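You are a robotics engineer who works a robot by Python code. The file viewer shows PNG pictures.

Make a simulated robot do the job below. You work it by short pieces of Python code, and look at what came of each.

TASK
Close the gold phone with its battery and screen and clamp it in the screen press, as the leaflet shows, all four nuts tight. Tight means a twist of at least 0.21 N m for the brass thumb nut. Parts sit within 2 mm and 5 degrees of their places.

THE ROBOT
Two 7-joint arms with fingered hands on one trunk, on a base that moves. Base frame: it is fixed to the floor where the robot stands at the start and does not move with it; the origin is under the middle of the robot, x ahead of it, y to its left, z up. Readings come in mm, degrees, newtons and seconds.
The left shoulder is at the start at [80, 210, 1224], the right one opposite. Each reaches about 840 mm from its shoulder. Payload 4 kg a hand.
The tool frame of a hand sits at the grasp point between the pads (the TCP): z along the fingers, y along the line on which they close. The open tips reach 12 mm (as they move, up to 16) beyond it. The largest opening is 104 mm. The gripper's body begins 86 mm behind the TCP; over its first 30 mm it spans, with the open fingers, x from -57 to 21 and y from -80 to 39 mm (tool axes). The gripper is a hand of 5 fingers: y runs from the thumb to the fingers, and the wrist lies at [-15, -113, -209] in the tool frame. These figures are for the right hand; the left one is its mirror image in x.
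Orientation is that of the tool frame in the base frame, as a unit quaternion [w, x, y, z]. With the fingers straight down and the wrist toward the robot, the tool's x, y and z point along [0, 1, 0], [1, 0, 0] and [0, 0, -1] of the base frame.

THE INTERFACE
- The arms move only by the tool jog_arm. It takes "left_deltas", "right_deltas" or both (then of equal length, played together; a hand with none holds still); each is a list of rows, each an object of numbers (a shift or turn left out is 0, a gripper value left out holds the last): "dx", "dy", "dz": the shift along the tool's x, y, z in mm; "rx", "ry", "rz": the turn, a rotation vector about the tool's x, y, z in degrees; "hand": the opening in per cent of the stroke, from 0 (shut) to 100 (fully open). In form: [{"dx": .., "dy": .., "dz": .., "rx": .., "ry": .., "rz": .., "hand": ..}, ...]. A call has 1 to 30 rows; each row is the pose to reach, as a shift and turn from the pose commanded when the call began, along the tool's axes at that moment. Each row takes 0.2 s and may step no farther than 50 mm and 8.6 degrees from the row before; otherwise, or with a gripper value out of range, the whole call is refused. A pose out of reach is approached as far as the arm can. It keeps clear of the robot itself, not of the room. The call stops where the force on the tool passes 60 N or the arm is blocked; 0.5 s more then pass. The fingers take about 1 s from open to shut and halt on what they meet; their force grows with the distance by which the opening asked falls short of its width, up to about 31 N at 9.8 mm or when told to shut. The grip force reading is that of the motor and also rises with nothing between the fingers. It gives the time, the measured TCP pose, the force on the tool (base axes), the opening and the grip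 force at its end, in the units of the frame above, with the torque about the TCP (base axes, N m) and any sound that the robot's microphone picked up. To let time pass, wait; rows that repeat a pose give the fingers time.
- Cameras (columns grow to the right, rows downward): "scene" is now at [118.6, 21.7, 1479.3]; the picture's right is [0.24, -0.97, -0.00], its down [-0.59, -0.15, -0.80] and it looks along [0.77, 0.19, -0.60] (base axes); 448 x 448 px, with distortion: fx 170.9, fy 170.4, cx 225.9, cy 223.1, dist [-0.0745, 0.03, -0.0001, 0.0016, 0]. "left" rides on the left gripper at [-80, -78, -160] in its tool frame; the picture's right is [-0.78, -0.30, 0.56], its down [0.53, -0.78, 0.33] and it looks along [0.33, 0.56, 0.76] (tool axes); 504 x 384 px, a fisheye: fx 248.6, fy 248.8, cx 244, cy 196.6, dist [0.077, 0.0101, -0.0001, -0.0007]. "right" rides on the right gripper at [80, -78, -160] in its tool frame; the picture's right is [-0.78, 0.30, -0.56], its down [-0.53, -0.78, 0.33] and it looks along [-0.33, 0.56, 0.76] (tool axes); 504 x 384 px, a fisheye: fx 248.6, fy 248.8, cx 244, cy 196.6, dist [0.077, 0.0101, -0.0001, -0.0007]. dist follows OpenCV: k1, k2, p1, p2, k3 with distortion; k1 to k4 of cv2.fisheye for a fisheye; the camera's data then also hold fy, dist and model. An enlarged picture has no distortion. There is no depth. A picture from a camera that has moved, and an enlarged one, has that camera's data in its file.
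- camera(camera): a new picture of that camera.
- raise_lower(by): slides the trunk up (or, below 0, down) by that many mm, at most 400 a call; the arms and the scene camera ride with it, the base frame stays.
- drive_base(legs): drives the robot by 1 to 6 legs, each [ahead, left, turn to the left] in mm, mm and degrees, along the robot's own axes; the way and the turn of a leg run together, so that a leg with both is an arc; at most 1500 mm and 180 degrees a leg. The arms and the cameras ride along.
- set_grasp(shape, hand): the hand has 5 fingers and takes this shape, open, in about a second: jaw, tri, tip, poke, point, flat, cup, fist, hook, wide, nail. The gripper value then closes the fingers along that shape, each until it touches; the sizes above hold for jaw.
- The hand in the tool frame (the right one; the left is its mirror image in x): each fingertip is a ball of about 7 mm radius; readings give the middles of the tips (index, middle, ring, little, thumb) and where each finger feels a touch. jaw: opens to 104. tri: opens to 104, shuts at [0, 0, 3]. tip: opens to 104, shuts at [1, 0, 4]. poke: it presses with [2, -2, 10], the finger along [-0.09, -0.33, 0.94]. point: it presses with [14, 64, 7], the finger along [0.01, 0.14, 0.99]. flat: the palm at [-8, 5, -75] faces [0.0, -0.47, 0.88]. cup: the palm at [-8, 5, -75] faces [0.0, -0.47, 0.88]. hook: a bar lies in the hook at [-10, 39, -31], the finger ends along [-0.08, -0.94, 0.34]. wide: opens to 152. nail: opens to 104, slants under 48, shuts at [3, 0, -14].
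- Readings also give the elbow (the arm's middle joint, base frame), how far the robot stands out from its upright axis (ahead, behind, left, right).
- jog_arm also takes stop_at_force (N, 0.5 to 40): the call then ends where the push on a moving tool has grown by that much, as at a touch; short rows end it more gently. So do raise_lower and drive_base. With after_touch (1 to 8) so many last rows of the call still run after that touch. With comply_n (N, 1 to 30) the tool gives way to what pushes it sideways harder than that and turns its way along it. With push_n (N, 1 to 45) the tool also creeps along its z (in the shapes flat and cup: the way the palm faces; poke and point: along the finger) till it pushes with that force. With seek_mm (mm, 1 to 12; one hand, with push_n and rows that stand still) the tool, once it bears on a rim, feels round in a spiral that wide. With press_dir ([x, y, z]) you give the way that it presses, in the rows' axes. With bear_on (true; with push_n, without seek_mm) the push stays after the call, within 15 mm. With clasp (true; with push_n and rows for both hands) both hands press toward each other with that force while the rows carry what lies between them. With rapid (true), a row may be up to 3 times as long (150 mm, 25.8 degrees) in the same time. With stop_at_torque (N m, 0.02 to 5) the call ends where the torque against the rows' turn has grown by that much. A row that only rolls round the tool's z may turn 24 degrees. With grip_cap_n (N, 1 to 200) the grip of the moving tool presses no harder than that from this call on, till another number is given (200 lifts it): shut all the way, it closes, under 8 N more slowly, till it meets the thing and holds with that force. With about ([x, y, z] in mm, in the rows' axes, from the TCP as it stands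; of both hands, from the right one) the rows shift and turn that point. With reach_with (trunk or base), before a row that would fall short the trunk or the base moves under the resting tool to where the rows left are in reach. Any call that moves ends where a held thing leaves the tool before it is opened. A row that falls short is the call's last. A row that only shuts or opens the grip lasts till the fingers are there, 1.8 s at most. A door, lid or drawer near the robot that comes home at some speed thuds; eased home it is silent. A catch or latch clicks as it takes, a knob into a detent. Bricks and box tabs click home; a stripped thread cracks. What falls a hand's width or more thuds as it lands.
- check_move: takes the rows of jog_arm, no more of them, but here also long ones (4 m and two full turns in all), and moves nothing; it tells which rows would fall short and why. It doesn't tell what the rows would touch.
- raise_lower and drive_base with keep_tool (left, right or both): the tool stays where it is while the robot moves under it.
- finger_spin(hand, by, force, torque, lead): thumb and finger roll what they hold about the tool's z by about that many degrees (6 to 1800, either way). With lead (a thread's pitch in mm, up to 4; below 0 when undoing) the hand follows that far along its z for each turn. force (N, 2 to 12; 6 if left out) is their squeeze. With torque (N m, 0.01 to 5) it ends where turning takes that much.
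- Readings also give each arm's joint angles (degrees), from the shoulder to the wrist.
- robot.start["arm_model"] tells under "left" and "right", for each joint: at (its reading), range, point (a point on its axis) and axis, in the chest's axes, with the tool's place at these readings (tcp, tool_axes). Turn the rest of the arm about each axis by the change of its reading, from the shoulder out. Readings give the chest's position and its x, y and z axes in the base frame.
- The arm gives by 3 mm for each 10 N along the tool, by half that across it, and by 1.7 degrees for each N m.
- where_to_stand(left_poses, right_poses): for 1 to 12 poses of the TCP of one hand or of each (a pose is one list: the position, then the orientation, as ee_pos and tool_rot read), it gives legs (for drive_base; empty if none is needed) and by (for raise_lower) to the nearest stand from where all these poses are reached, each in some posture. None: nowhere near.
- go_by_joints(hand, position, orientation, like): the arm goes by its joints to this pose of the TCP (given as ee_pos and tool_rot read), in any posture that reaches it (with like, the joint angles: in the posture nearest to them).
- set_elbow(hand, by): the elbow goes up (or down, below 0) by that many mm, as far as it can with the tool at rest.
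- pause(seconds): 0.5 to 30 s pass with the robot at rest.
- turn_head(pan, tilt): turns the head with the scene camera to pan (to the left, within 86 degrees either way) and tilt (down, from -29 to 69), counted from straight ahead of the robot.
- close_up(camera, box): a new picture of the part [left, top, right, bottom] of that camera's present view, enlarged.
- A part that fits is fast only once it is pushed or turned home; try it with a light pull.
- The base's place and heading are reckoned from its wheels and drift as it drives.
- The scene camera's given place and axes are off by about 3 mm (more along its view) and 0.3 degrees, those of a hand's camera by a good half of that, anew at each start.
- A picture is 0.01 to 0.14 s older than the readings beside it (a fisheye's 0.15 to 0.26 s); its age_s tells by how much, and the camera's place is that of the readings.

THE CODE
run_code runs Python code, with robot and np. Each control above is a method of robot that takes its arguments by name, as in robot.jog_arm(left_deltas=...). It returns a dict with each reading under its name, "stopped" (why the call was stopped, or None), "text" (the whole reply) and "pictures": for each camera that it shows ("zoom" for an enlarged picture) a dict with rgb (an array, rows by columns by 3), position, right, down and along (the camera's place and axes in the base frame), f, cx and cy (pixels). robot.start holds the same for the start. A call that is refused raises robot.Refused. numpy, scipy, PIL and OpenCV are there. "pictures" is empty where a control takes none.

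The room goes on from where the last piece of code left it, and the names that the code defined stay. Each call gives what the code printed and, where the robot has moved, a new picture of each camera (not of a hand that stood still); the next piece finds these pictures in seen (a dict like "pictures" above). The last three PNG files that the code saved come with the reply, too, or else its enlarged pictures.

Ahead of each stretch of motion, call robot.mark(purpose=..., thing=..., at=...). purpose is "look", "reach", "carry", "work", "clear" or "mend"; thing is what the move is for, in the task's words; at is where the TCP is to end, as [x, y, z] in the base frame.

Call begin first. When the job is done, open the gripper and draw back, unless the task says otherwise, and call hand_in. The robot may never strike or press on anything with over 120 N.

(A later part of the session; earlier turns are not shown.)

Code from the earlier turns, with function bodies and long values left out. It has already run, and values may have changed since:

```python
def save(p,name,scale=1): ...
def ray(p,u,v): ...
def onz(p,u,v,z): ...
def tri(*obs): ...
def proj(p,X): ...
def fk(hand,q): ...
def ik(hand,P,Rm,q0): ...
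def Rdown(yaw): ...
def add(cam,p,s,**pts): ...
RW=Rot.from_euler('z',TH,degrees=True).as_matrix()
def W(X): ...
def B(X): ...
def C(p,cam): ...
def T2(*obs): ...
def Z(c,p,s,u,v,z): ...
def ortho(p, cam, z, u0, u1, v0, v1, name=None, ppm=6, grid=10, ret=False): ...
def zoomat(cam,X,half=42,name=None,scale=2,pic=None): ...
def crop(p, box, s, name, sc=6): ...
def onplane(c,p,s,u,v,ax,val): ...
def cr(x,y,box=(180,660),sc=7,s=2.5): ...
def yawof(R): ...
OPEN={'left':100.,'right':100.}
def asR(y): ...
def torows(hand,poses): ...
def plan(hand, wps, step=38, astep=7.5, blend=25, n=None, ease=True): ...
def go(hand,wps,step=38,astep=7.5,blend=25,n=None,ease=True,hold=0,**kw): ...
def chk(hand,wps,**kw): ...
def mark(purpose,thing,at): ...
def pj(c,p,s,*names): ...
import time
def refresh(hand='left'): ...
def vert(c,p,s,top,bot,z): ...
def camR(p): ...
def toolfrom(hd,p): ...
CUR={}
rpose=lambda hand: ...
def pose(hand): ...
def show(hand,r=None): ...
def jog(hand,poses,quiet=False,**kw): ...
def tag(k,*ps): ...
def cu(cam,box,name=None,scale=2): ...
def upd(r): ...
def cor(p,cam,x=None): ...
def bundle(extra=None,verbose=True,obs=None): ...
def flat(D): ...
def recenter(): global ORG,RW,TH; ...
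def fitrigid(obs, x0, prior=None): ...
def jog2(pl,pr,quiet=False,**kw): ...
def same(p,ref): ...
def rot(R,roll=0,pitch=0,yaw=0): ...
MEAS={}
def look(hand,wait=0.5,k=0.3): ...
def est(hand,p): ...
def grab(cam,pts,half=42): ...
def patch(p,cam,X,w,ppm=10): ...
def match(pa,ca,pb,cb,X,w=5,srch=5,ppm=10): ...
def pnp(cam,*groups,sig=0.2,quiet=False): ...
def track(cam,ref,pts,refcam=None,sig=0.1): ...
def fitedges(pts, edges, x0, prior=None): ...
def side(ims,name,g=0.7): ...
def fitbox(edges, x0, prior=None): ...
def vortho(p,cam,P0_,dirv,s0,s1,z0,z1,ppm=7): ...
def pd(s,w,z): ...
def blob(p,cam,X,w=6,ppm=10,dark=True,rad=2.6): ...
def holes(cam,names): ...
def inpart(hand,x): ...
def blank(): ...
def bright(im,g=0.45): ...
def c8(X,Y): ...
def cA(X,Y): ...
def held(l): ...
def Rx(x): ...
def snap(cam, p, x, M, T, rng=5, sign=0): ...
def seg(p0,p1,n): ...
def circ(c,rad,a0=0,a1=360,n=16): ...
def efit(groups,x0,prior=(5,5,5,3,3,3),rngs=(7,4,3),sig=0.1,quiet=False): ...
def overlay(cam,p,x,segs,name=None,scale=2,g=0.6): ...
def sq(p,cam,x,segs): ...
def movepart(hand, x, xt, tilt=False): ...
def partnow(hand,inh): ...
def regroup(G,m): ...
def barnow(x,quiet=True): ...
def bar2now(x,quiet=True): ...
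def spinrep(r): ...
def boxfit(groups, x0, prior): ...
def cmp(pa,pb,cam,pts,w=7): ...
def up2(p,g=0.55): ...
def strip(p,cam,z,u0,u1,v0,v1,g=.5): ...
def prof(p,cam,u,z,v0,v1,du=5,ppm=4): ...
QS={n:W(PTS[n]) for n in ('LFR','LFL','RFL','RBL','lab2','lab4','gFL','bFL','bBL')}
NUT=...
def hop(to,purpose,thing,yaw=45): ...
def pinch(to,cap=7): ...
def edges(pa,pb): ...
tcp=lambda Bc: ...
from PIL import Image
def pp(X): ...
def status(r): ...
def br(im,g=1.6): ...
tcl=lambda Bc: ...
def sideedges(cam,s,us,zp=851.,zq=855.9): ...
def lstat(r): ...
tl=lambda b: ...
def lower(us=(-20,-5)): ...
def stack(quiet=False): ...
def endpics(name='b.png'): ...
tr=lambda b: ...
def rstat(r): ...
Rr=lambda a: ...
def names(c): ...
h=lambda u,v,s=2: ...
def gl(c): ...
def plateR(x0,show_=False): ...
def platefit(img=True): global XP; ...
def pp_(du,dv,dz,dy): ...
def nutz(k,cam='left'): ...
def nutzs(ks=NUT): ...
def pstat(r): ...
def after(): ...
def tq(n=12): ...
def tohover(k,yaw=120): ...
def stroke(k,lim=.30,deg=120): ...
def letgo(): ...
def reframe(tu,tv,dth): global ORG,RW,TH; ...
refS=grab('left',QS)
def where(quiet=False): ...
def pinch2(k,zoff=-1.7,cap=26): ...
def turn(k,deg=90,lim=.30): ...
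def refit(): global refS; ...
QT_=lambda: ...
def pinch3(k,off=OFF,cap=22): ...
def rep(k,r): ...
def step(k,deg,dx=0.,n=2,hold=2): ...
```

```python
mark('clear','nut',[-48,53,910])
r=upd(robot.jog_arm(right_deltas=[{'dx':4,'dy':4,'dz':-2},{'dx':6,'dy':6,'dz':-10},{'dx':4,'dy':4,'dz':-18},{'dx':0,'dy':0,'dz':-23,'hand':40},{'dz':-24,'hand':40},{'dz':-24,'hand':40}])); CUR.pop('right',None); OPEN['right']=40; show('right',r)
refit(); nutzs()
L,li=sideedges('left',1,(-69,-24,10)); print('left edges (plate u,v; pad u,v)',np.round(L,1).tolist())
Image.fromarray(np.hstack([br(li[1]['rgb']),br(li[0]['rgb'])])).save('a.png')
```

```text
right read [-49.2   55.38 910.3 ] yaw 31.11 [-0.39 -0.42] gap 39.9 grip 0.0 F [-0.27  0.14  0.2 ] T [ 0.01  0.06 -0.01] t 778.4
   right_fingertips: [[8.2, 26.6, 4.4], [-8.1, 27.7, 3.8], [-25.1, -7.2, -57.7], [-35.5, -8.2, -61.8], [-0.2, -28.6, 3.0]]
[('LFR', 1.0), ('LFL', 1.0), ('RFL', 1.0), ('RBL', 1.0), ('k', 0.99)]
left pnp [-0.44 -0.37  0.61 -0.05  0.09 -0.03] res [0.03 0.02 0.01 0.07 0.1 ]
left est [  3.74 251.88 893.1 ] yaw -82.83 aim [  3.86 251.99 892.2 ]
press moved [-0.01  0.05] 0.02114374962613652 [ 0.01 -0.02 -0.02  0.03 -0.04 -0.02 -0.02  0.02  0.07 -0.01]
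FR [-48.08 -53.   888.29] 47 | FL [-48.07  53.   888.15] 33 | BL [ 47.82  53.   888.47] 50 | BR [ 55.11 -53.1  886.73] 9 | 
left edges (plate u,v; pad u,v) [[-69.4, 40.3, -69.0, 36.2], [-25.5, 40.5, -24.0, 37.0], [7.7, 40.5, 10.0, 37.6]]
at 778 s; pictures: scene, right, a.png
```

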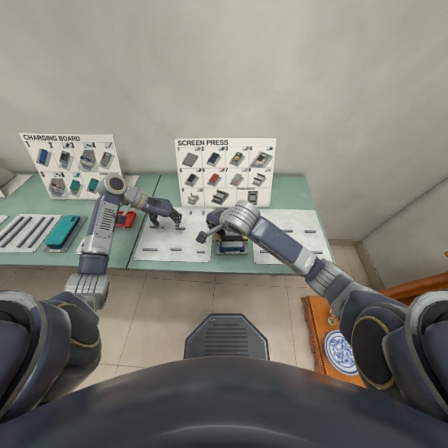

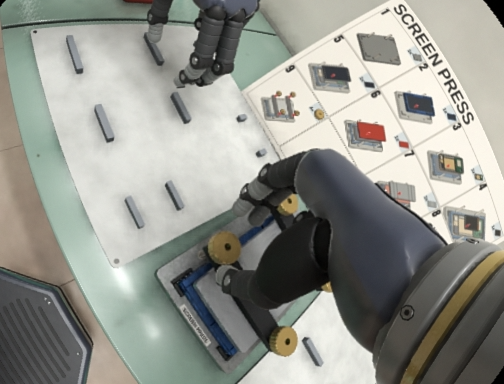

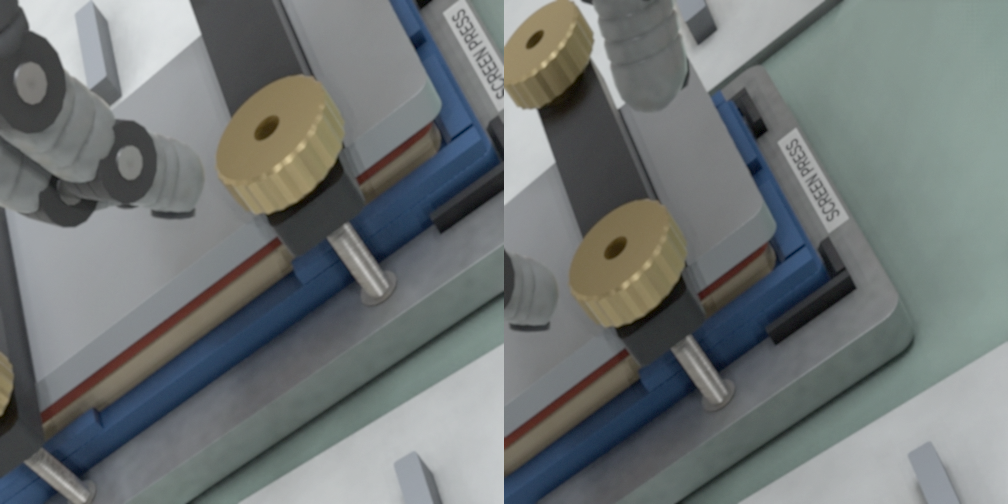

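```python
for k,z in (('FR',888.35),('FL',888.2),('BL',888.55),('BR',888.05)): NUT[k][2]=z
OFF=np.array([-1.5,.9,-1.4])
def hover3(k,yaw=105):
    P,R=pose('right'); N=NUT[k]; Rt=Rdown(yaw); Pt=N-Rt@OFF
    mark('work','nut',Pt)
    w=[(np.r_[P[:2],910],R,39)] if P[2]<905 else []
    r=go('right',w+[(np.r_[Pt[:2],910],Rt,39),(Pt+[0,0,1.2],Rt,38)],step=20,astep=8.3,blend=9,hold=2)
    time.sleep(.3); gg=where(); P,R=MEAS['right']; nt=R.T@(N-P); print('nut in tool',nt); return nt
def stroke3(k,deg=48,goal=.28,cap=24):
    P,R=MEAS['right']; nt=R.T@(NUT[k]-P); d=nt-OFF; d=np.sign(d)*np.maximum(np.abs(d)-0.3,0); Pt=P+R@d
    r=jog('right',[(Pt,R,35),(Pt,R,0)],grip_cap_n=cap,quiet=True); t0=r['right_wrist_torque'][2]; y0=yawof(R)
    print('grip',r['right_grasp_force'],'gap',r['right_finger_gap'],'Tz',t0,'F',np.round(np.array(r['right_force'])@RW@R,1),[t for t in r.get('right_touch',[]) if t])
    N=np.r_[NUT[k][:2],Pt[2]]; ps=[]
    for dd in np.arange(6,deg+1,6):
        Q=rot(np.eye(3),yaw=-dd); ps.append((N+Q@(Pt+R@[-min(dd/12,1)*.8,0,0]-N),Q@R,0))
    r=jog('right',ps,stop_at_torque=goal-0.5*t0,quiet=True)
    r2=upd(robot.jog_arm(right_deltas=[{'hand':38}])); CUR.pop('right',None); OPEN['right']=38
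    Rn=rpose('right')[1]
    print('turned %.0f'%(y0-yawof(Rn)),'Tz',r['right_wrist_torque'][2],'F',np.round(np.array(r['right_force'])@RW@Rn,1),'gap',r['right_finger_gap'],'tips x',[r['right_fingertips'][i][0] for i in (0,1,4)],[t for t in r.get('right_touch',[]) if t],'|',r['stopped'])
    print([l for l in (r['text']+r2['text']).split('\n') if 'sound' in l or 'heard' in l],'after opening',r2['right_force'],r2.get('right_touch'))
    time.sleep(.3); gg=where(); P,R=MEAS['right']; print('nut in tool',R.T@(NUT[k]-P))
    return r
CUR['right']=rpose('right')
nt=hover3('FR')
if np.abs(nt-OFF)[:2].max()<4: r=stroke3('FR')
```

```text
right read [-51.05 -53.41 886.9 ] yaw 104.60 [0.01 0.11] gap 39.0 grip 0.0 F [-0.49  0.36 -0.5 ] T [0.   0.01 0.03] t 781.3
   right_mean force: [-0.18, 0.17, 0.34]
   right_fingertips: [[8.2, 26.6, 4.4], [-8.0, 27.7, 3.5], [-24.7, -6.6, -55.6], [-35.5, -8.2, -61.8], [0.4, -27.5, 2.7]]
right pnp [ 0.8   0.11 -0.1  -0.06 -0.15 -0.05] res [0.13 0.37 0.07 0.14 0.09]
[('FR', 33), ('BR', 51), ('LFR', 125), ('RFL', 64), ('LFL', 81)]
right est [-51.16 -55.01 888.11] yaw 104.63 aim [-49.27 -54.26 888.15]
nut in tool [-3.51  1.16 -0.24]
grip 24.0 gap 18.6 Tz 0.04 F [2.6 0.1 0.1] [[5.1, 11.4, 4.1], [-8.6, 13.2, 2.9], [-1.0, -12.7, 2.8]]
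turned 48 Tz 0.04 F [ 3.4 -3.1  0.7] gap 17.9 tips x [9.1, -10.0, 0.1] [[5.1, 11.9, 4.8], [-9.0, 13.5, 4.3], [-0.8, -12.8, 2.6]] | None
[] after opening [0.0, 0.9, -0.3] None
right pnp [ 0.53  0.13 -0.69  0.03 -0.17  0.03] res [0.32 0.03 0.03 0.14 0.18]
[('FR', 27), ('FL', 46), ('BL', 52), ('LFR', 108), ('RFL', 71)]
right est [-51.   -51.82 887.65] yaw 56.88 aim [-50.58 -51.18 887.4 ]
nut in tool [-3.11  0.62 -0.7 ]
at 787 s; pictures: scene, right, 3914_zoom.png, 3915_zoom.png, 3916_zoom.png
```

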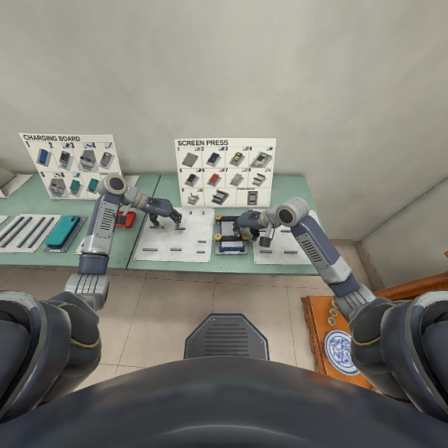

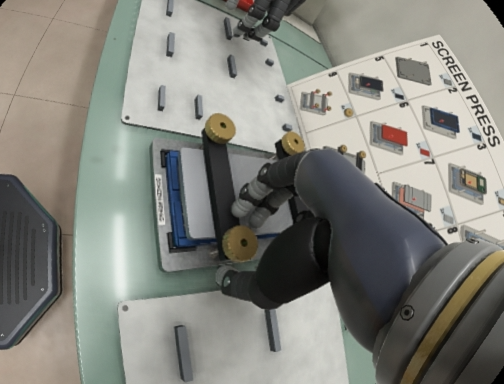

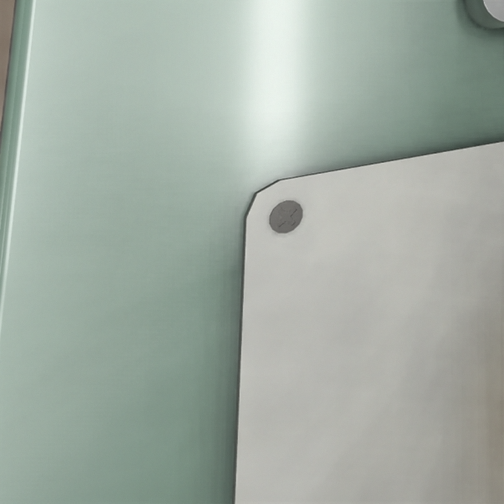

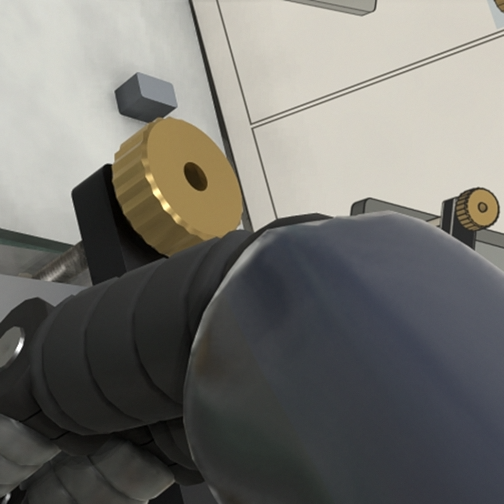

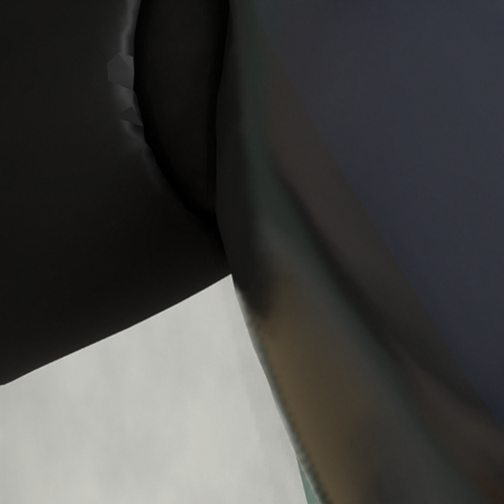

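```python
OFF=np.array([-.8,.9,-1.4])
def rewind(k,yaw=108):
    P,R=pose('right'); N=NUT[k]; y0=yawof(R); n=max(int(np.ceil((yaw-y0)/8.3)),1); ps=[]
    for i in range(1,n+1):
        Rt=Rdown(y0+(yaw-y0)*i/n); f=min(i/2,1); ps.append(((N-Rt@OFF)*f+P*(1-f),Rt,38))
    r=jog('right',ps+[ps[-1]],quiet=True); time.sleep(.3); gg=where(); P,R=MEAS['right']; nt=R.T@(N-P); print('nut in tool',nt); return nt
NUT['FR'][2]=888.2
nt=rewind('FR')
if np.abs(nt-OFF)[:2].max()<4: r=stroke3('FR',60)
```

```text
right pnp [ 1.5  -0.26 -0.62 -0.05 -0.09 -0.09] res [0.17 0.39 0.03 0.1  0.07]
[('FR', 36), ('BR', 50), ('LFR', 140), ('RFL', 68), ('LFL', 82)]
right est [-47.13 -55.35 887.59] yaw 107.89 aim [-48.53 -54.1  886.8 ]
nut in tool [ 0.15  2.52 -0.63]
grip 23.9 gap 19.9 Tz -0.05 F [-0.9  0.6 -0.3] [[8.6, 13.6, 3.3], [-7.1, 13.8, 2.8], [-0.2, -11.2, 1.6]]
turned 60 Tz 0.12 F [ 2.1 -1.6 -1.3] gap 18.5 tips x [9.6, -7.8, 0.1] [[7.5, 13.3, 4.1], [-6.2, 13.0, 3.6], [-0.2, -11.9, 2.3]] | None
[] after opening [0.6, 0.1, 0.6] None
right pnp [ 0.92 -0.88  0.16  0.   -0.24  0.07] res [0.26 0.02 0.09 0.08 0.17 0.07]
[('FR', 33), ('FL', 48), ('BL', 57), ('LFR', 100), ('RFL', 82), ('LBR', 86)]
right est [-48.26 -55.41 885.61] yaw 47.99 aim [-47.89 -55.59 885.5 ]
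nut in tool [ 1.46  1.9  -2.61]
at 795 s; pictures: scene, right, 3937_zoom.png, 3938_zoom.png, 3939_zoom.png
```

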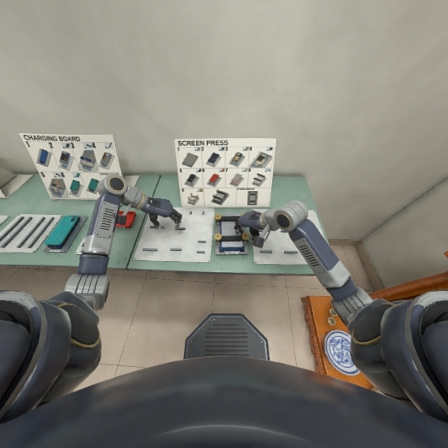

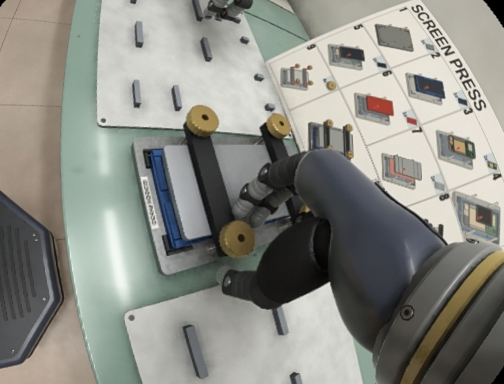

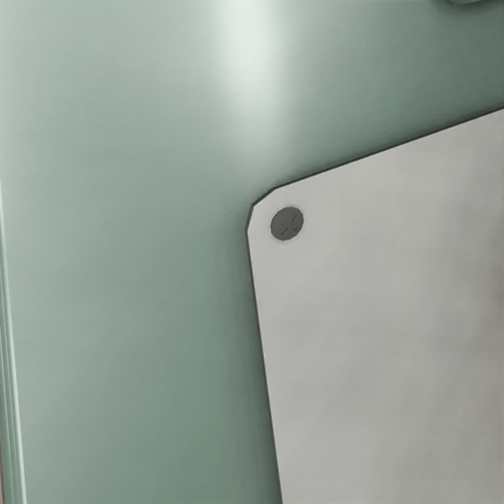

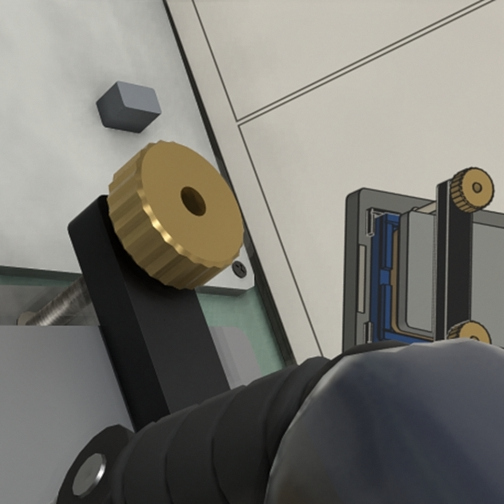

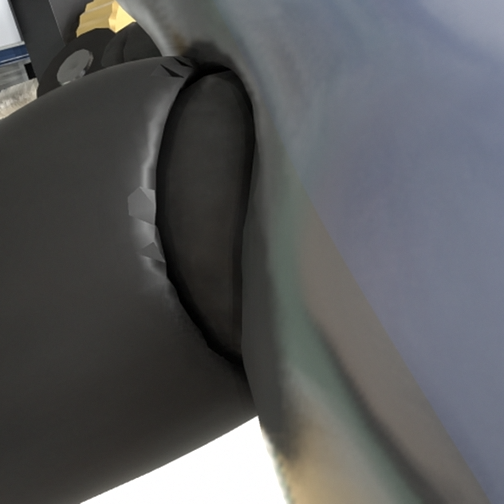

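```python
import inspect
print(NUT, OFF)
print(pose('right'))
```

```text
{'FR': array([-48.05, -53.  , 888.2 ]), 'FL': array([-48.05,  53.  , 888.2 ]), 'BL': array([ 48.05,  53.  , 888.55]), 'BR': array([ 48.05, -53.1 , 888.05])} [-0.8  0.9 -1.4]
(array([-48.26, -55.41, 885.61]), array([[-0.74,  0.67, -0.01],
       [ 0.67,  0.74, -0.01],
       [ 0.  , -0.01, -1.  ]]))
at 795 s; pictures: none, as the robot has not moved
```

```python
mark('work','near-right brass thumb nut',NUT['FR']+[0,0,-1.4])
nt=rewind('FR')
if np.abs(nt-OFF)[:2].max()<4: r=stroke3('FR',60)
```

```text
right pnp [-0.31 -1.88 -0.23 -0.89  0.6   1.57] res [0.57 0.76 0.85 0.8 ]
[('FR', 34), ('BR', 51), ('LFR', 131), ('RFL', 62)]
right est [-48.12 -53.92 887.64] yaw 106.48 aim [-48.53 -54.1  886.8 ]
nut in tool [-0.32  0.87 -0.55]
grip 23.7 gap 18.6 Tz 0.02 F [-0.7 -1.6  0.3] [[5.9, 12.1, 3.1], [-7.7, 10.9, 3.4], [-0.2, -12.9, 2.5]]
turned 58 Tz 0.12 F [-2.1  1.6  0.3] gap 18.0 tips x [9.6, -8.1, -1.0] [[6.2, 11.9, 4.3], [-6.8, 13.7, 4.2], [-1.2, -12.9, 2.6]] | None
[] after opening [0.9, -0.5, -0.4] None
right pnp [ 1.41  0.24 -0.68  0.02 -0.25  0.07] res [0.35 0.02 0.13 0.04 0.19 0.15]
[('FR', 36), ('FL', 47), ('BL', 51), ('LFR', 97), ('RFL', 90), ('LBR', 79)]
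right est [-50.59 -52.52 886.39] yaw 48.19 aim [-49.78 -51.37 885.8 ]
nut in tool [-2.21  1.34 -1.81]
at 803 s; pictures: scene, right, 3960_zoom.png, 3961_zoom.png, 3962_zoom.png
```

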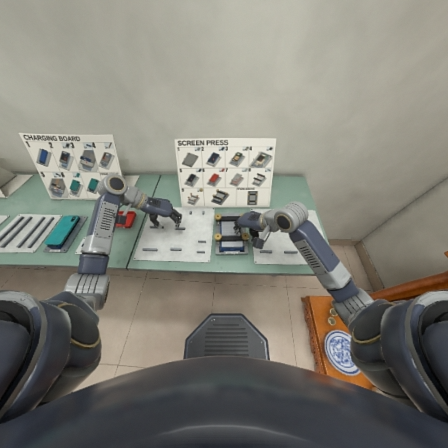

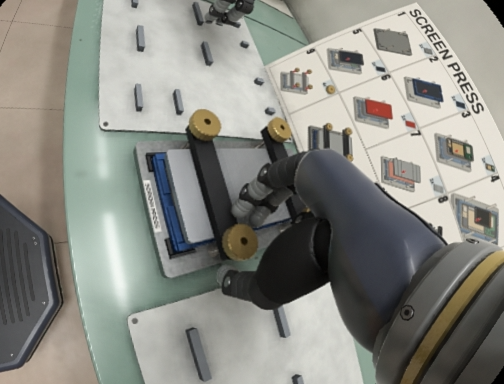

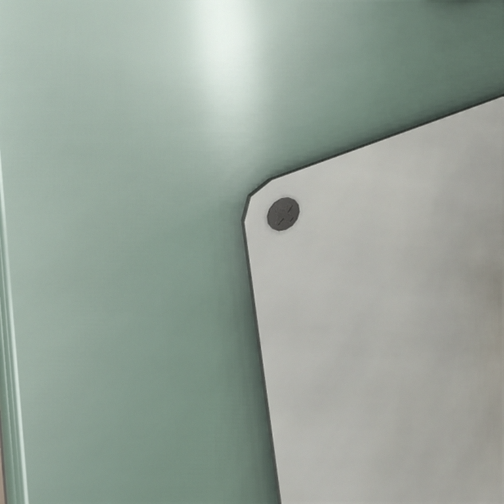

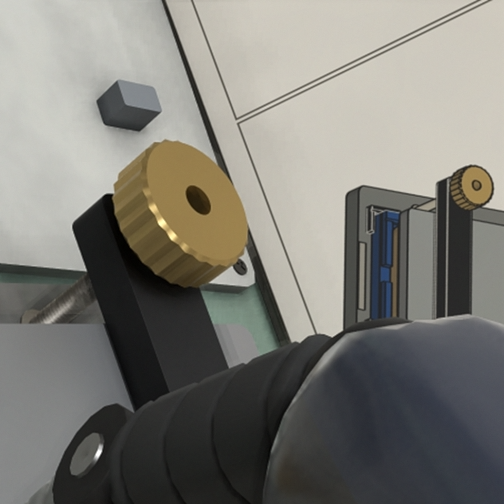

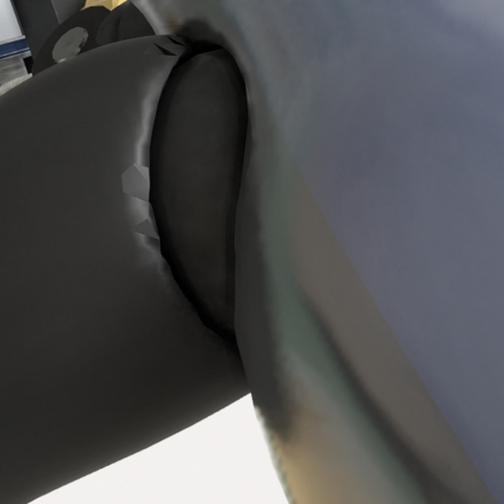

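```python
track('left',refS,QS); nutzs()
```

```text
[('LFR', 1.0), ('LFL', 1.0), ('RFL', 1.0), ('RBL', 1.0), ('lab2', 1.0), ('lab4', 0.99), ('gFL', 1.0), ('bFL', 0.96), ('bBL', 0.9), ('k', 0.99)]
left pnp [-0.25 -0.35  0.5  -0.05  0.05 -0.02] res [0.02 0.01 0.02 0.03 0.01 0.03 0.04 0.09 0.22 0.22]
left est [  3.65 251.64 893.2 ] yaw -82.83 aim [  3.94 251.72 892.3 ]
FR [-48.06 -53.   888.  ] 37 | FL [-48.19  53.   888.17] 45 | BL [ 47.87  53.   888.46] 50 | BR [ 47.99 -53.1  887.94] 48 |
at 803 s; pictures: 3978_zoom.png, 3980_zoom.png, 3982_zoom.png
```

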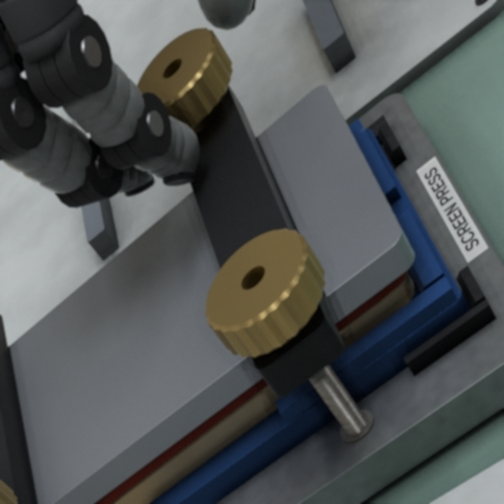

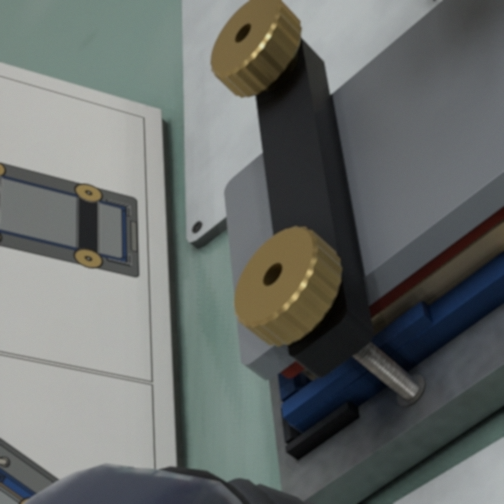

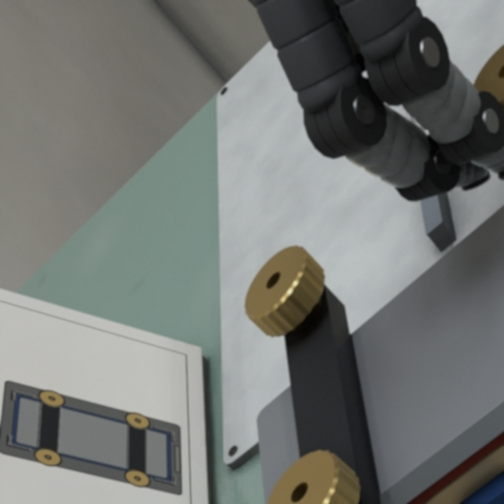

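```python
NUT['FR'][2]=888.05
nt=rewind('FR')
if np.abs(nt-OFF)[:2].max()<4: r=stroke3('FR',60)
```

```text
right pnp [-0.74  0.23 -0.63 -0.39  0.03  0.45] res [0.21 0.37 0.07 0.08 0.03]
[('FR', 38), ('BR', 52), ('LFR', 135), ('RFL', 70), ('LFL', 84)]
right est [-46.87 -54.38 887.56] yaw 107.53 aim [-48.53 -54.1  886.65]
nut in tool [ 0.7   1.67 -0.49]
grip 16.4 gap 20.2 Tz 0.03 F [ 0.5  0.3 -0.3] [[7.5, 12.5, 4.3], [-7.6, 13.2, 3.1], [-0.1, -12.3, 2.1]]
turned 45 Tz 0.26 F [-0.6 -1.1 -1. ] gap 17.8 tips x [10.0, -8.5, -4.3] [[6.7, 12.5, 4.3], [-6.7, 12.8, 2.9], [-1.6, -13.0, 1.1]] | stopped in row 8 (right hand): the torque grew by the amount asked; the commanded pose is now the measured one
[] after opening [-0.6, -0.5, 0.0] None
right pnp [ 1.28  0.59  0.09  0.06 -0.17  0.  ] res [0.31 0.04 0.88 0.13 0.2  0.13]
[('FR', 26), ('FL', 48), ('BL', 43), ('LFR', 123), ('RFL', 60), ('RBL', 118)]
right est [-49.69 -52.59 886.39] yaw 63.01 aim [-49.2  -52.22 886.5 ]
nut in tool [-1.65  0.38 -1.66]
at 811 s; pictures: scene, right, 4002_zoom.png, 4003_zoom.png, 4004_zoom.png
```

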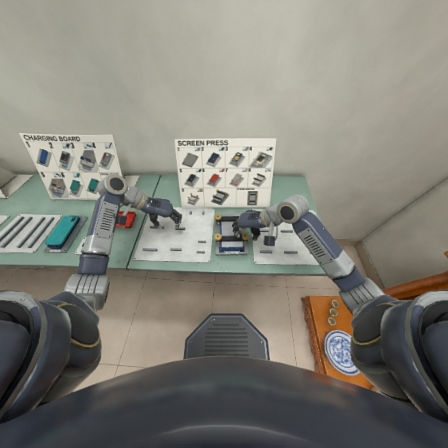

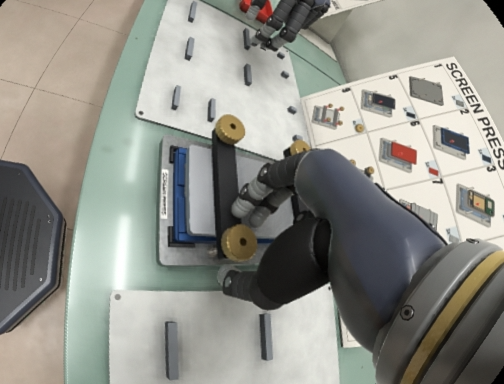

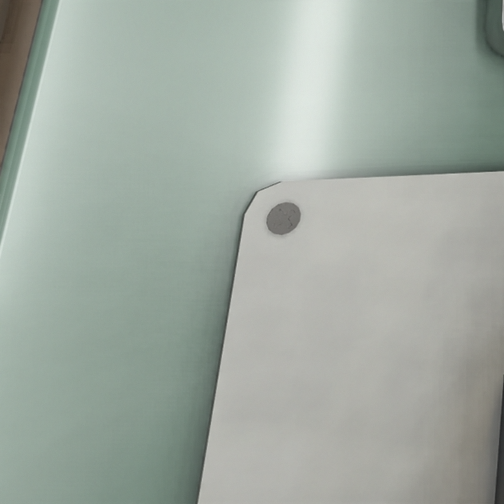

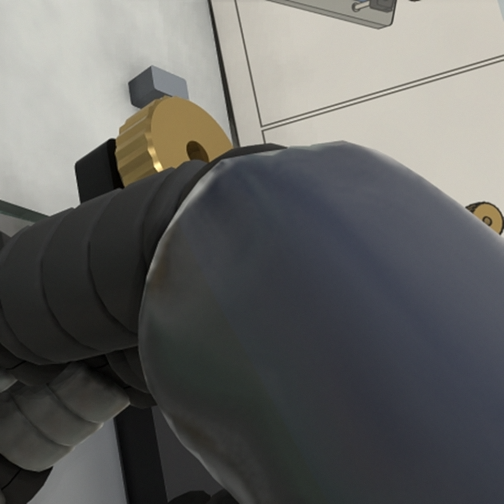

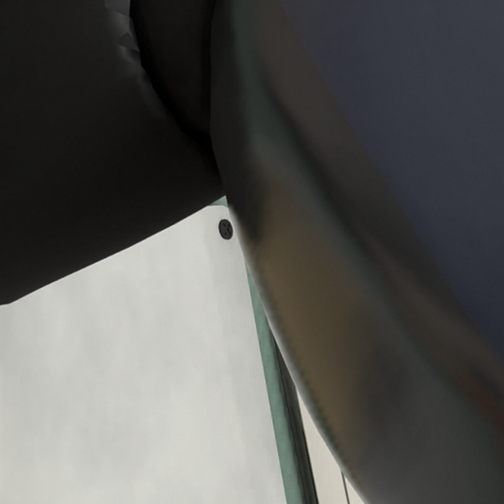

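```python
NUT['FR'][2]=887.95
nt=hover3('BL')
```

```text
right read [ 49.08  53.41 889.1 ] yaw 105.21 [0.48 0.18] gap 41.0 grip 0.1 F [0.14 0.49 0.2 ] T [ 0.01 -0.    0.02] t 813.7
   right_mean force: [0.16, -0.5, 0.01]
   right_fingertips: [[8.4, 27.6, 3.6], [-8.4, 26.1, 4.1], [-24.9, -6.7, -55.2], [-35.9, -8.9, -61.2], [-0.3, -28.0, 3.1]]
right pnp [ 1.34  0.22 -0.95  0.   -0.13 -0.02] res [0.66 0.16 0.13 0.92 0.1  0.07]
[('FR', 93), ('FL', 72), ('BL', 25), ('BR', 34), ('LFR', 127), ('LFL', 88)]
right est [ 47.95  52.65 889.19] yaw 105.34 aim [ 47.51  51.92 888.35]
nut in tool [-0.18  0.31  0.64]
at 814 s; pictures: scene, right, 4012_zoom.png, 4013_zoom.png, 4014_zoom.png
```

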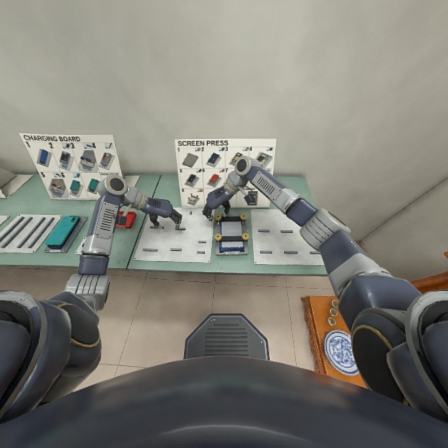

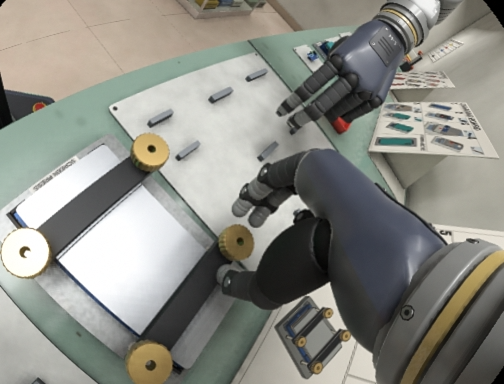

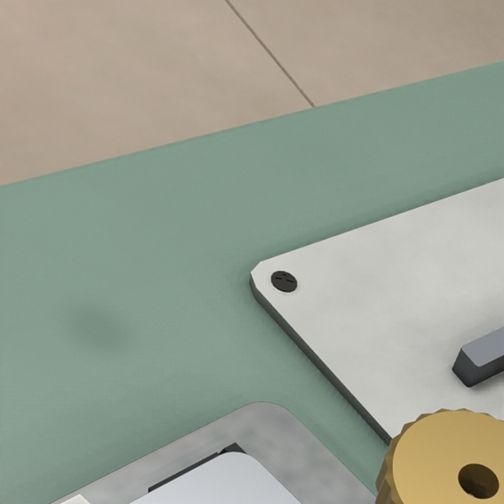

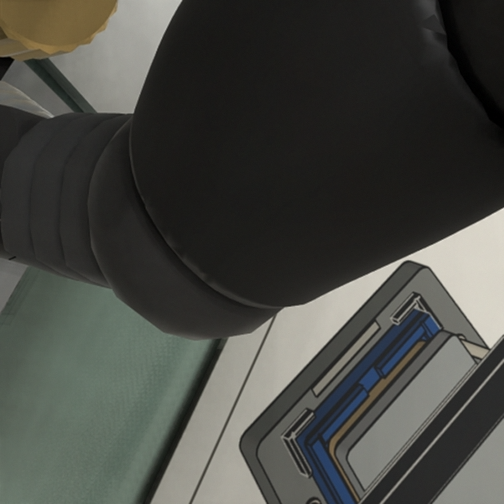

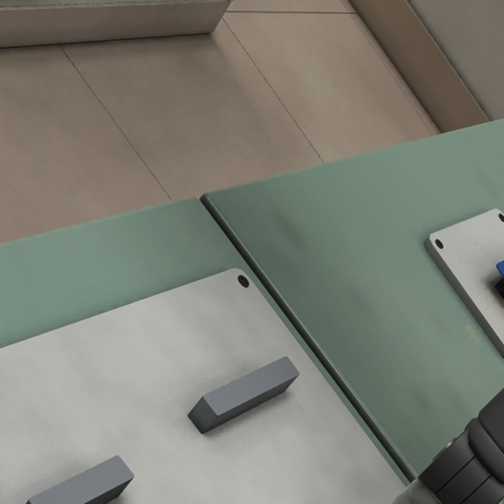

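```python
mark('work','far-left brass thumb nut',NUT['BL']+[0,0,-1.4])
r=stroke3('BL',54)
```

```text
grip 16.9 gap 21.8 Tz -0.01 F [ 0.4 -0.2 -0.4] [[7.6, 12.1, 4.4], [-6.5, 12.4, 3.4], [0.2, -14.4, 2.7]]
turned 54 Tz 0.05 F [ 0.8  1.3 -0.4] gap 18.2 tips x [9.0, -10.2, 0.0] [[7.5, 12.4, 3.7], [-8.2, 11.0, 2.5], [-0.1, -12.9, 2.3]] | None
[] after opening [-0.3, -0.4, -0.5] None
right pnp [ 1.51  1.18 -0.91  0.13 -0.03  0.06] res [1.15 0.36 0.11 0.14]
[('FL', 46), ('BR', 41), ('LFR', 69), ('RBL', 106)]
right est [ 47.23  51.32 887.69] yaw 51.13 aim [ 48.8   51.31 887.  ]
nut in tool [ 0.41  1.82 -0.87]
at 819 s; pictures: scene, right, 4023_zoom.png, 4024_zoom.png, 4025_zoom.png
```

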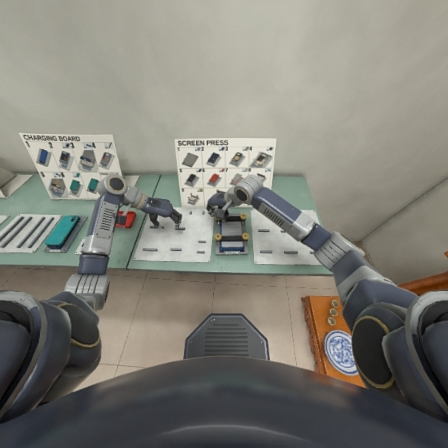

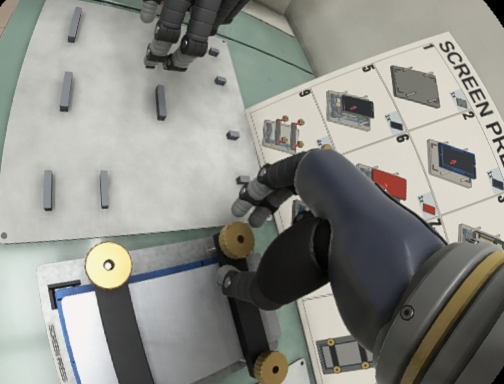

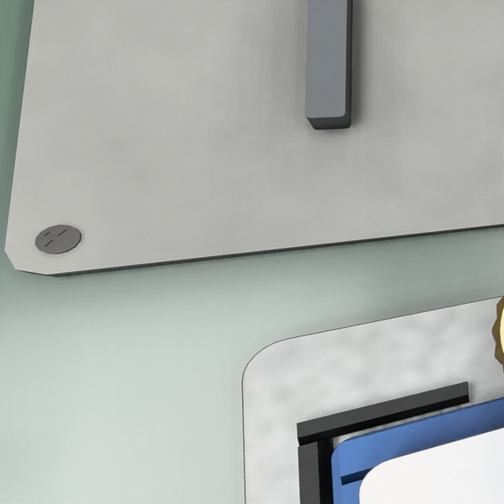

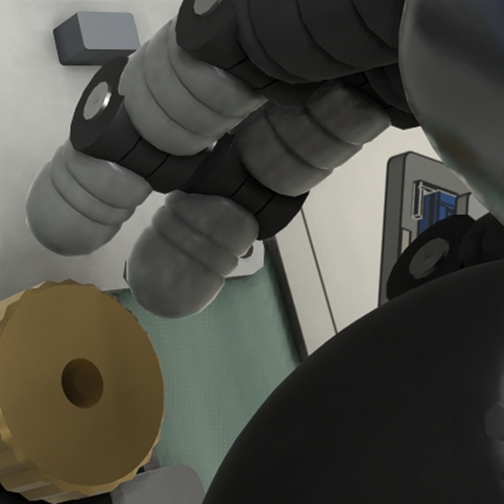

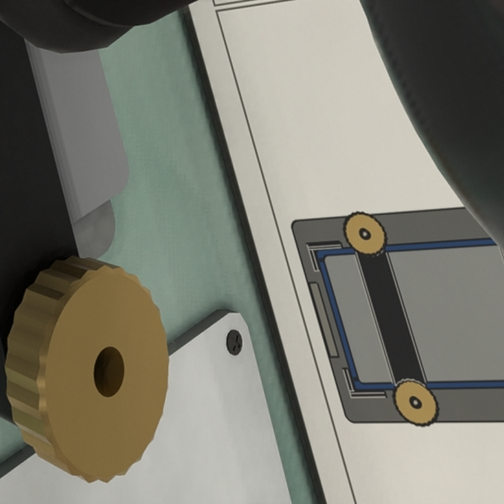

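```python
nt=rewind('BL')
if np.abs(nt-OFF)[:2].max()<4: r=stroke3('BL',60)
```

```text
right pnp [ 0.06  0.73 -0.08 -0.05 -0.08  0.08] res [0.62 0.18 0.11 1.09 0.14 0.07]
[('FR', 102), ('FL', 65), ('BL', 25), ('BR', 35), ('LFR', 139), ('LFL', 88)]
right est [ 47.35  52.67 886.57] yaw 108.03 aim [ 47.57  51.9  887.15]
nut in tool [-0.76  0.1  -1.98]
grip 24.5 gap 17.6 Tz 0.0 F [-2.   1.8  0.4] [[6.7, 11.7, 4.4], [-6.3, 12.7, 4.1], [-0.1, -13.1, 2.3]]
turned 59 Tz 0.15 F [ 3.6 -1.7  1.1] gap 15.7 tips x [10.1, -8.4, -0.7] [[8.2, 11.2, 4.5], [-7.3, 12.4, 2.8], [-0.8, -12.5, 3.3]] | None
[] after opening [-1.3, -0.1, -0.6] None
right pnp [ 1.29 -0.52 -0.14  0.01 -0.13 -0.08] res [1.25 0.57 0.19 0.38 0.31 0.11]
[('FL', 34), ('BL', 24), ('BR', 43), ('LFR', 70), ('RBL', 101), ('LFL', 92)]
right est [ 47.16  52.8  887.19] yaw 48.46 aim [ 47.61  53.38 886.8 ]
nut in tool [-0.51  0.74 -1.37]
at 828 s; pictures: scene, 4044_zoom.png, 4045_zoom.png, 4046_zoom.png
```

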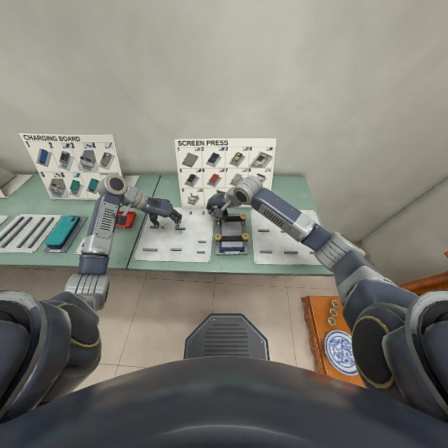

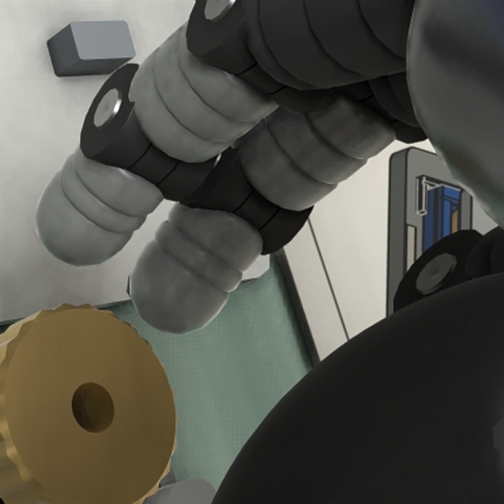

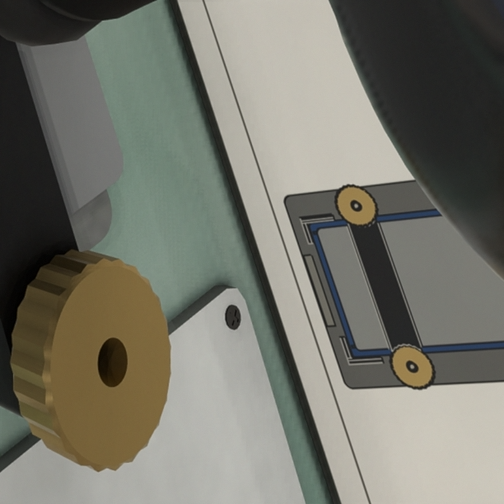

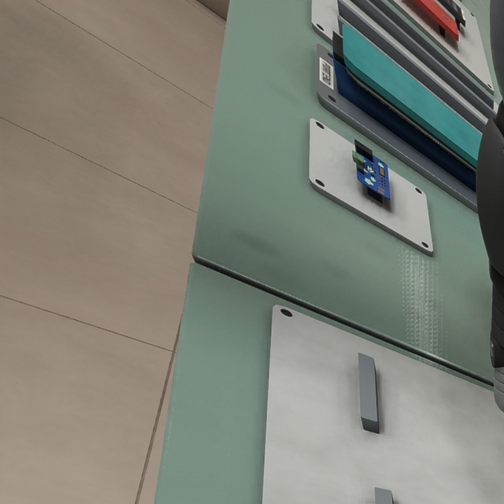

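```python
NUT['BL'][2]=888.25
nt=rewind('BL')
if np.abs(nt-OFF)[:2].max()<4: r=stroke3('BL',60,goal=.29)
```

```text
right pnp [-0.29 -1.88 -0.4  -1.02  0.32  1.34] res [0.2  0.53 0.05 1.15 0.19 0.22]
[('FR', 93), ('FL', 69), ('BL', 27), ('BR', 31), ('LFR', 117), ('LFL', 91)]
right est [ 49.34  50.52 887.27] yaw 105.94 aim [ 47.57  51.9  886.85]
nut in tool [ 0.56  2.73 -1.  ]
grip 17.6 gap 19.6 Tz 0.04 F [ 0.5  1.6 -0.3] [[6.3, 11.9, 4.0], [-7.8, 13.3, 3.0], [0.5, -12.7, 2.2]]
turned 57 Tz 0.22 F [ 6.  -0.5 -0.5] gap 20.4 tips x [7.8, -7.4, -0.3] [[4.8, 12.4, 3.7], [-8.9, 13.4, 3.7], [0.4, -11.7, 2.2]] | None
[] after opening [0.7, 0.4, 0.0] None
right pnp [ 1.93  0.53 -0.96 -0.   -0.19  0.05] res [1.26 0.29 0.18 0.28 0.54 0.03]
[('FL', 37), ('BL', 27), ('BR', 41), ('LFR', 64), ('LBR', 61), ('RBL', 106)]
right est [ 43.8   54.87 887.95] yaw 48.67 aim [ 43.95  54.57 886.8 ]
nut in tool [-4.43  1.4  -0.31]
at 837 s; pictures: scene, right, 4064_zoom.png, 4065_zoom.png, 4066_zoom.png
```

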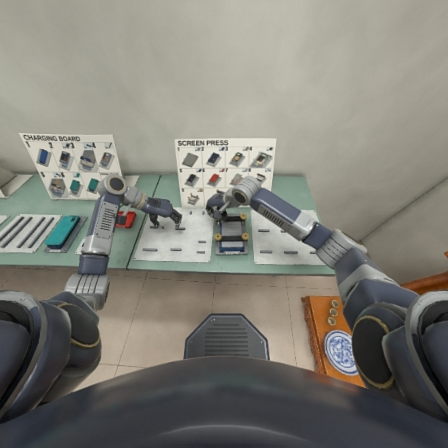

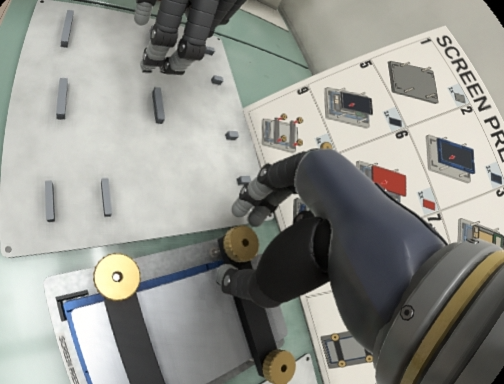

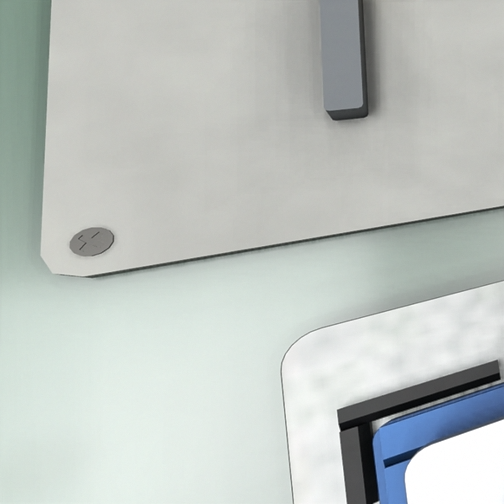

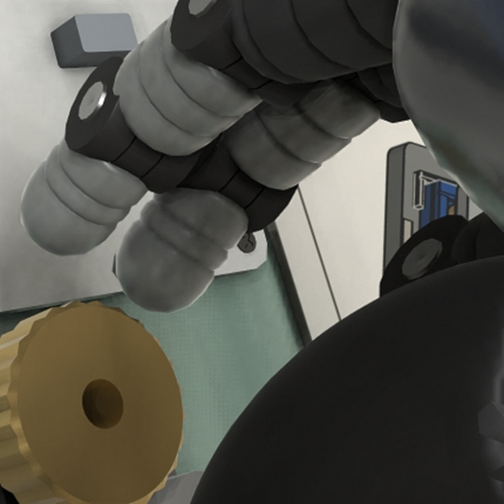

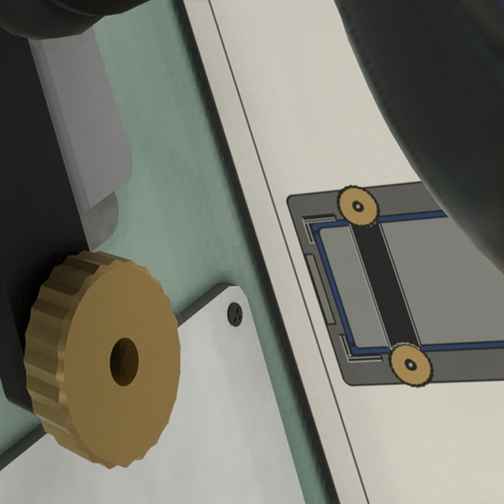

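```python
refit(); nutzs(); gg=where(); P,R=MEAS['right']; print('nut in tool',R.T@(NUT['BL']-P))
```

```text
[('LFR', 1.0), ('LFL', 1.0), ('RFL', 1.0), ('RBL', 1.0), ('k', 1.0)]
left pnp [-0.35 -0.5   0.58 -0.06  0.08 -0.03] res [0.02 0.02 0.01 0.06 0.11]
left est [  3.73 251.87 893.11] yaw -82.83 aim [  5.24 251.84 893.5 ]
press moved [-0.04  0.  ] 0.0018054117946979453 [-0.06 -0.06 -0.08  0.02 -0.1  -0.08 -0.01  0.1   0.25  0.02]
FR [-48.1  -53.   887.93] 44 | FL [-48.19  53.   888.17] 46 | BL [ 47.87  53.   888.03] 37 | BR [ 56.25 -53.1  885.37] 5 | 
right pnp [ 1.89  0.63 -1.    0.02 -0.2   0.04] res [1.23 0.39 0.17 0.24 0.55 0.03]
[('FL', 39), ('BL', 28), ('BR', 47), ('LFR', 60), ('LBR', 58), ('RBL', 110)]
right est [ 43.75  54.86 887.94] yaw 48.69 aim [ 43.8   54.87 887.95]
nut in tool [-4.46  1.44 -0.32]
at 837 s; pictures: 4092_zoom.png, 4093_zoom.png, 4094_zoom.png
```

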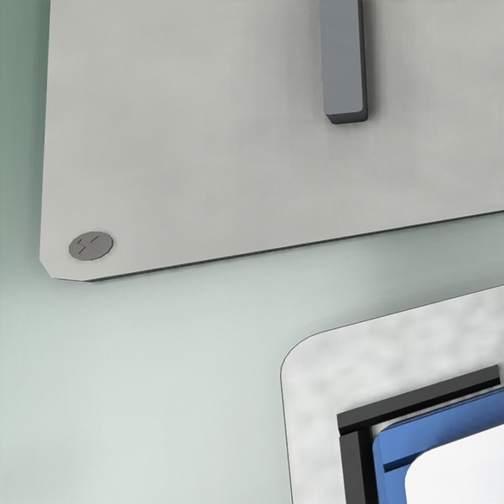

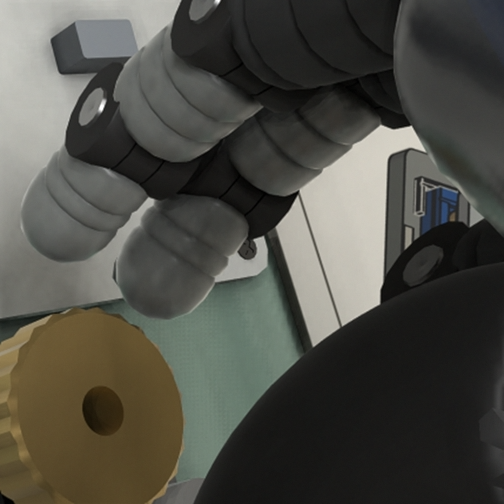

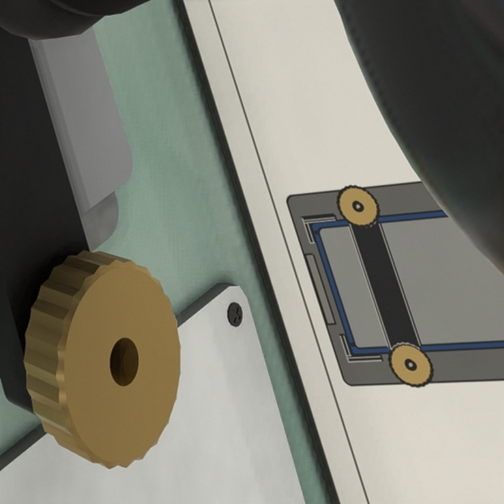

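```python
NUT['BL'][2]=888.05
def rewind(k,yaw=108):
    P,R=pose('right'); N=NUT[k]; y0=yawof(R); n=max(int(np.ceil((yaw-y0)/8.3)),1); ps=[]
    for i in range(1,n+1):
        Rt=Rdown(y0+(yaw-y0)*i/n); f=min(i/2,1); ps.append(((N-Rt@OFF)*f+P*(1-f),Rt,38))
    r=jog('right',ps+[ps[-1]],quiet=True); time.sleep(.7); gg=where(); P,R=MEAS['right']; nt=R.T@(N-P); print('nut in tool',nt); return nt
nt=rewind('BL')
if np.abs(nt-OFF)[:2].max()<4: r=stroke3('BL',54,goal=.29)
```

```text
right pnp [ 1.13  0.85 -1.28 -0.36  0.06  0.42] res [0.41 0.39 0.14 1.23 0.18 0.08]
[('FR', 101), ('FL', 67), ('BL', 25), ('BR', 38), ('LFR', 130), ('LFL', 100)]
right est [ 51.56  48.99 887.59] yaw 106.48 aim [ 47.57  51.9  886.65]
nut in tool [ 2.23  4.83 -0.5 ]
grip 16.5 gap 20.3 Tz -0.07 F [ 0.1  0.3 -0.8] [[8.3, 12.2, 3.7], [-7.4, 13.9, 3.4], [-0.3, -12.1, 3.0]]
turned 43 Tz 0.01 F [ 4.  11.7 -0.4] gap 12.8 tips x [7.1, -9.7, 12.9] [[-8.5, 8.7, 2.1], [8.1, 3.7, 1.9]] | stopped in row 8 (right hand): the torque grew by the amount asked; the commanded pose is now the measured one
[] after opening [0.9, 0.0, 1.0] None
right pnp [ 1.34  1.95 -1.34 -0.04  0.06  0.42] res [0.5  0.29]
[('FL', 58), ('LFR', 88)]
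right est [ 43.92  56.65 885.84] yaw 63.43 aim [ 44.41  60.74 886.1 ]
nut in tool [-5.33 -1.42 -2.2 ]
at 846 s; pictures: scene, right, 4109_zoom.png, 4110_zoom.png, 4111_zoom.png
```

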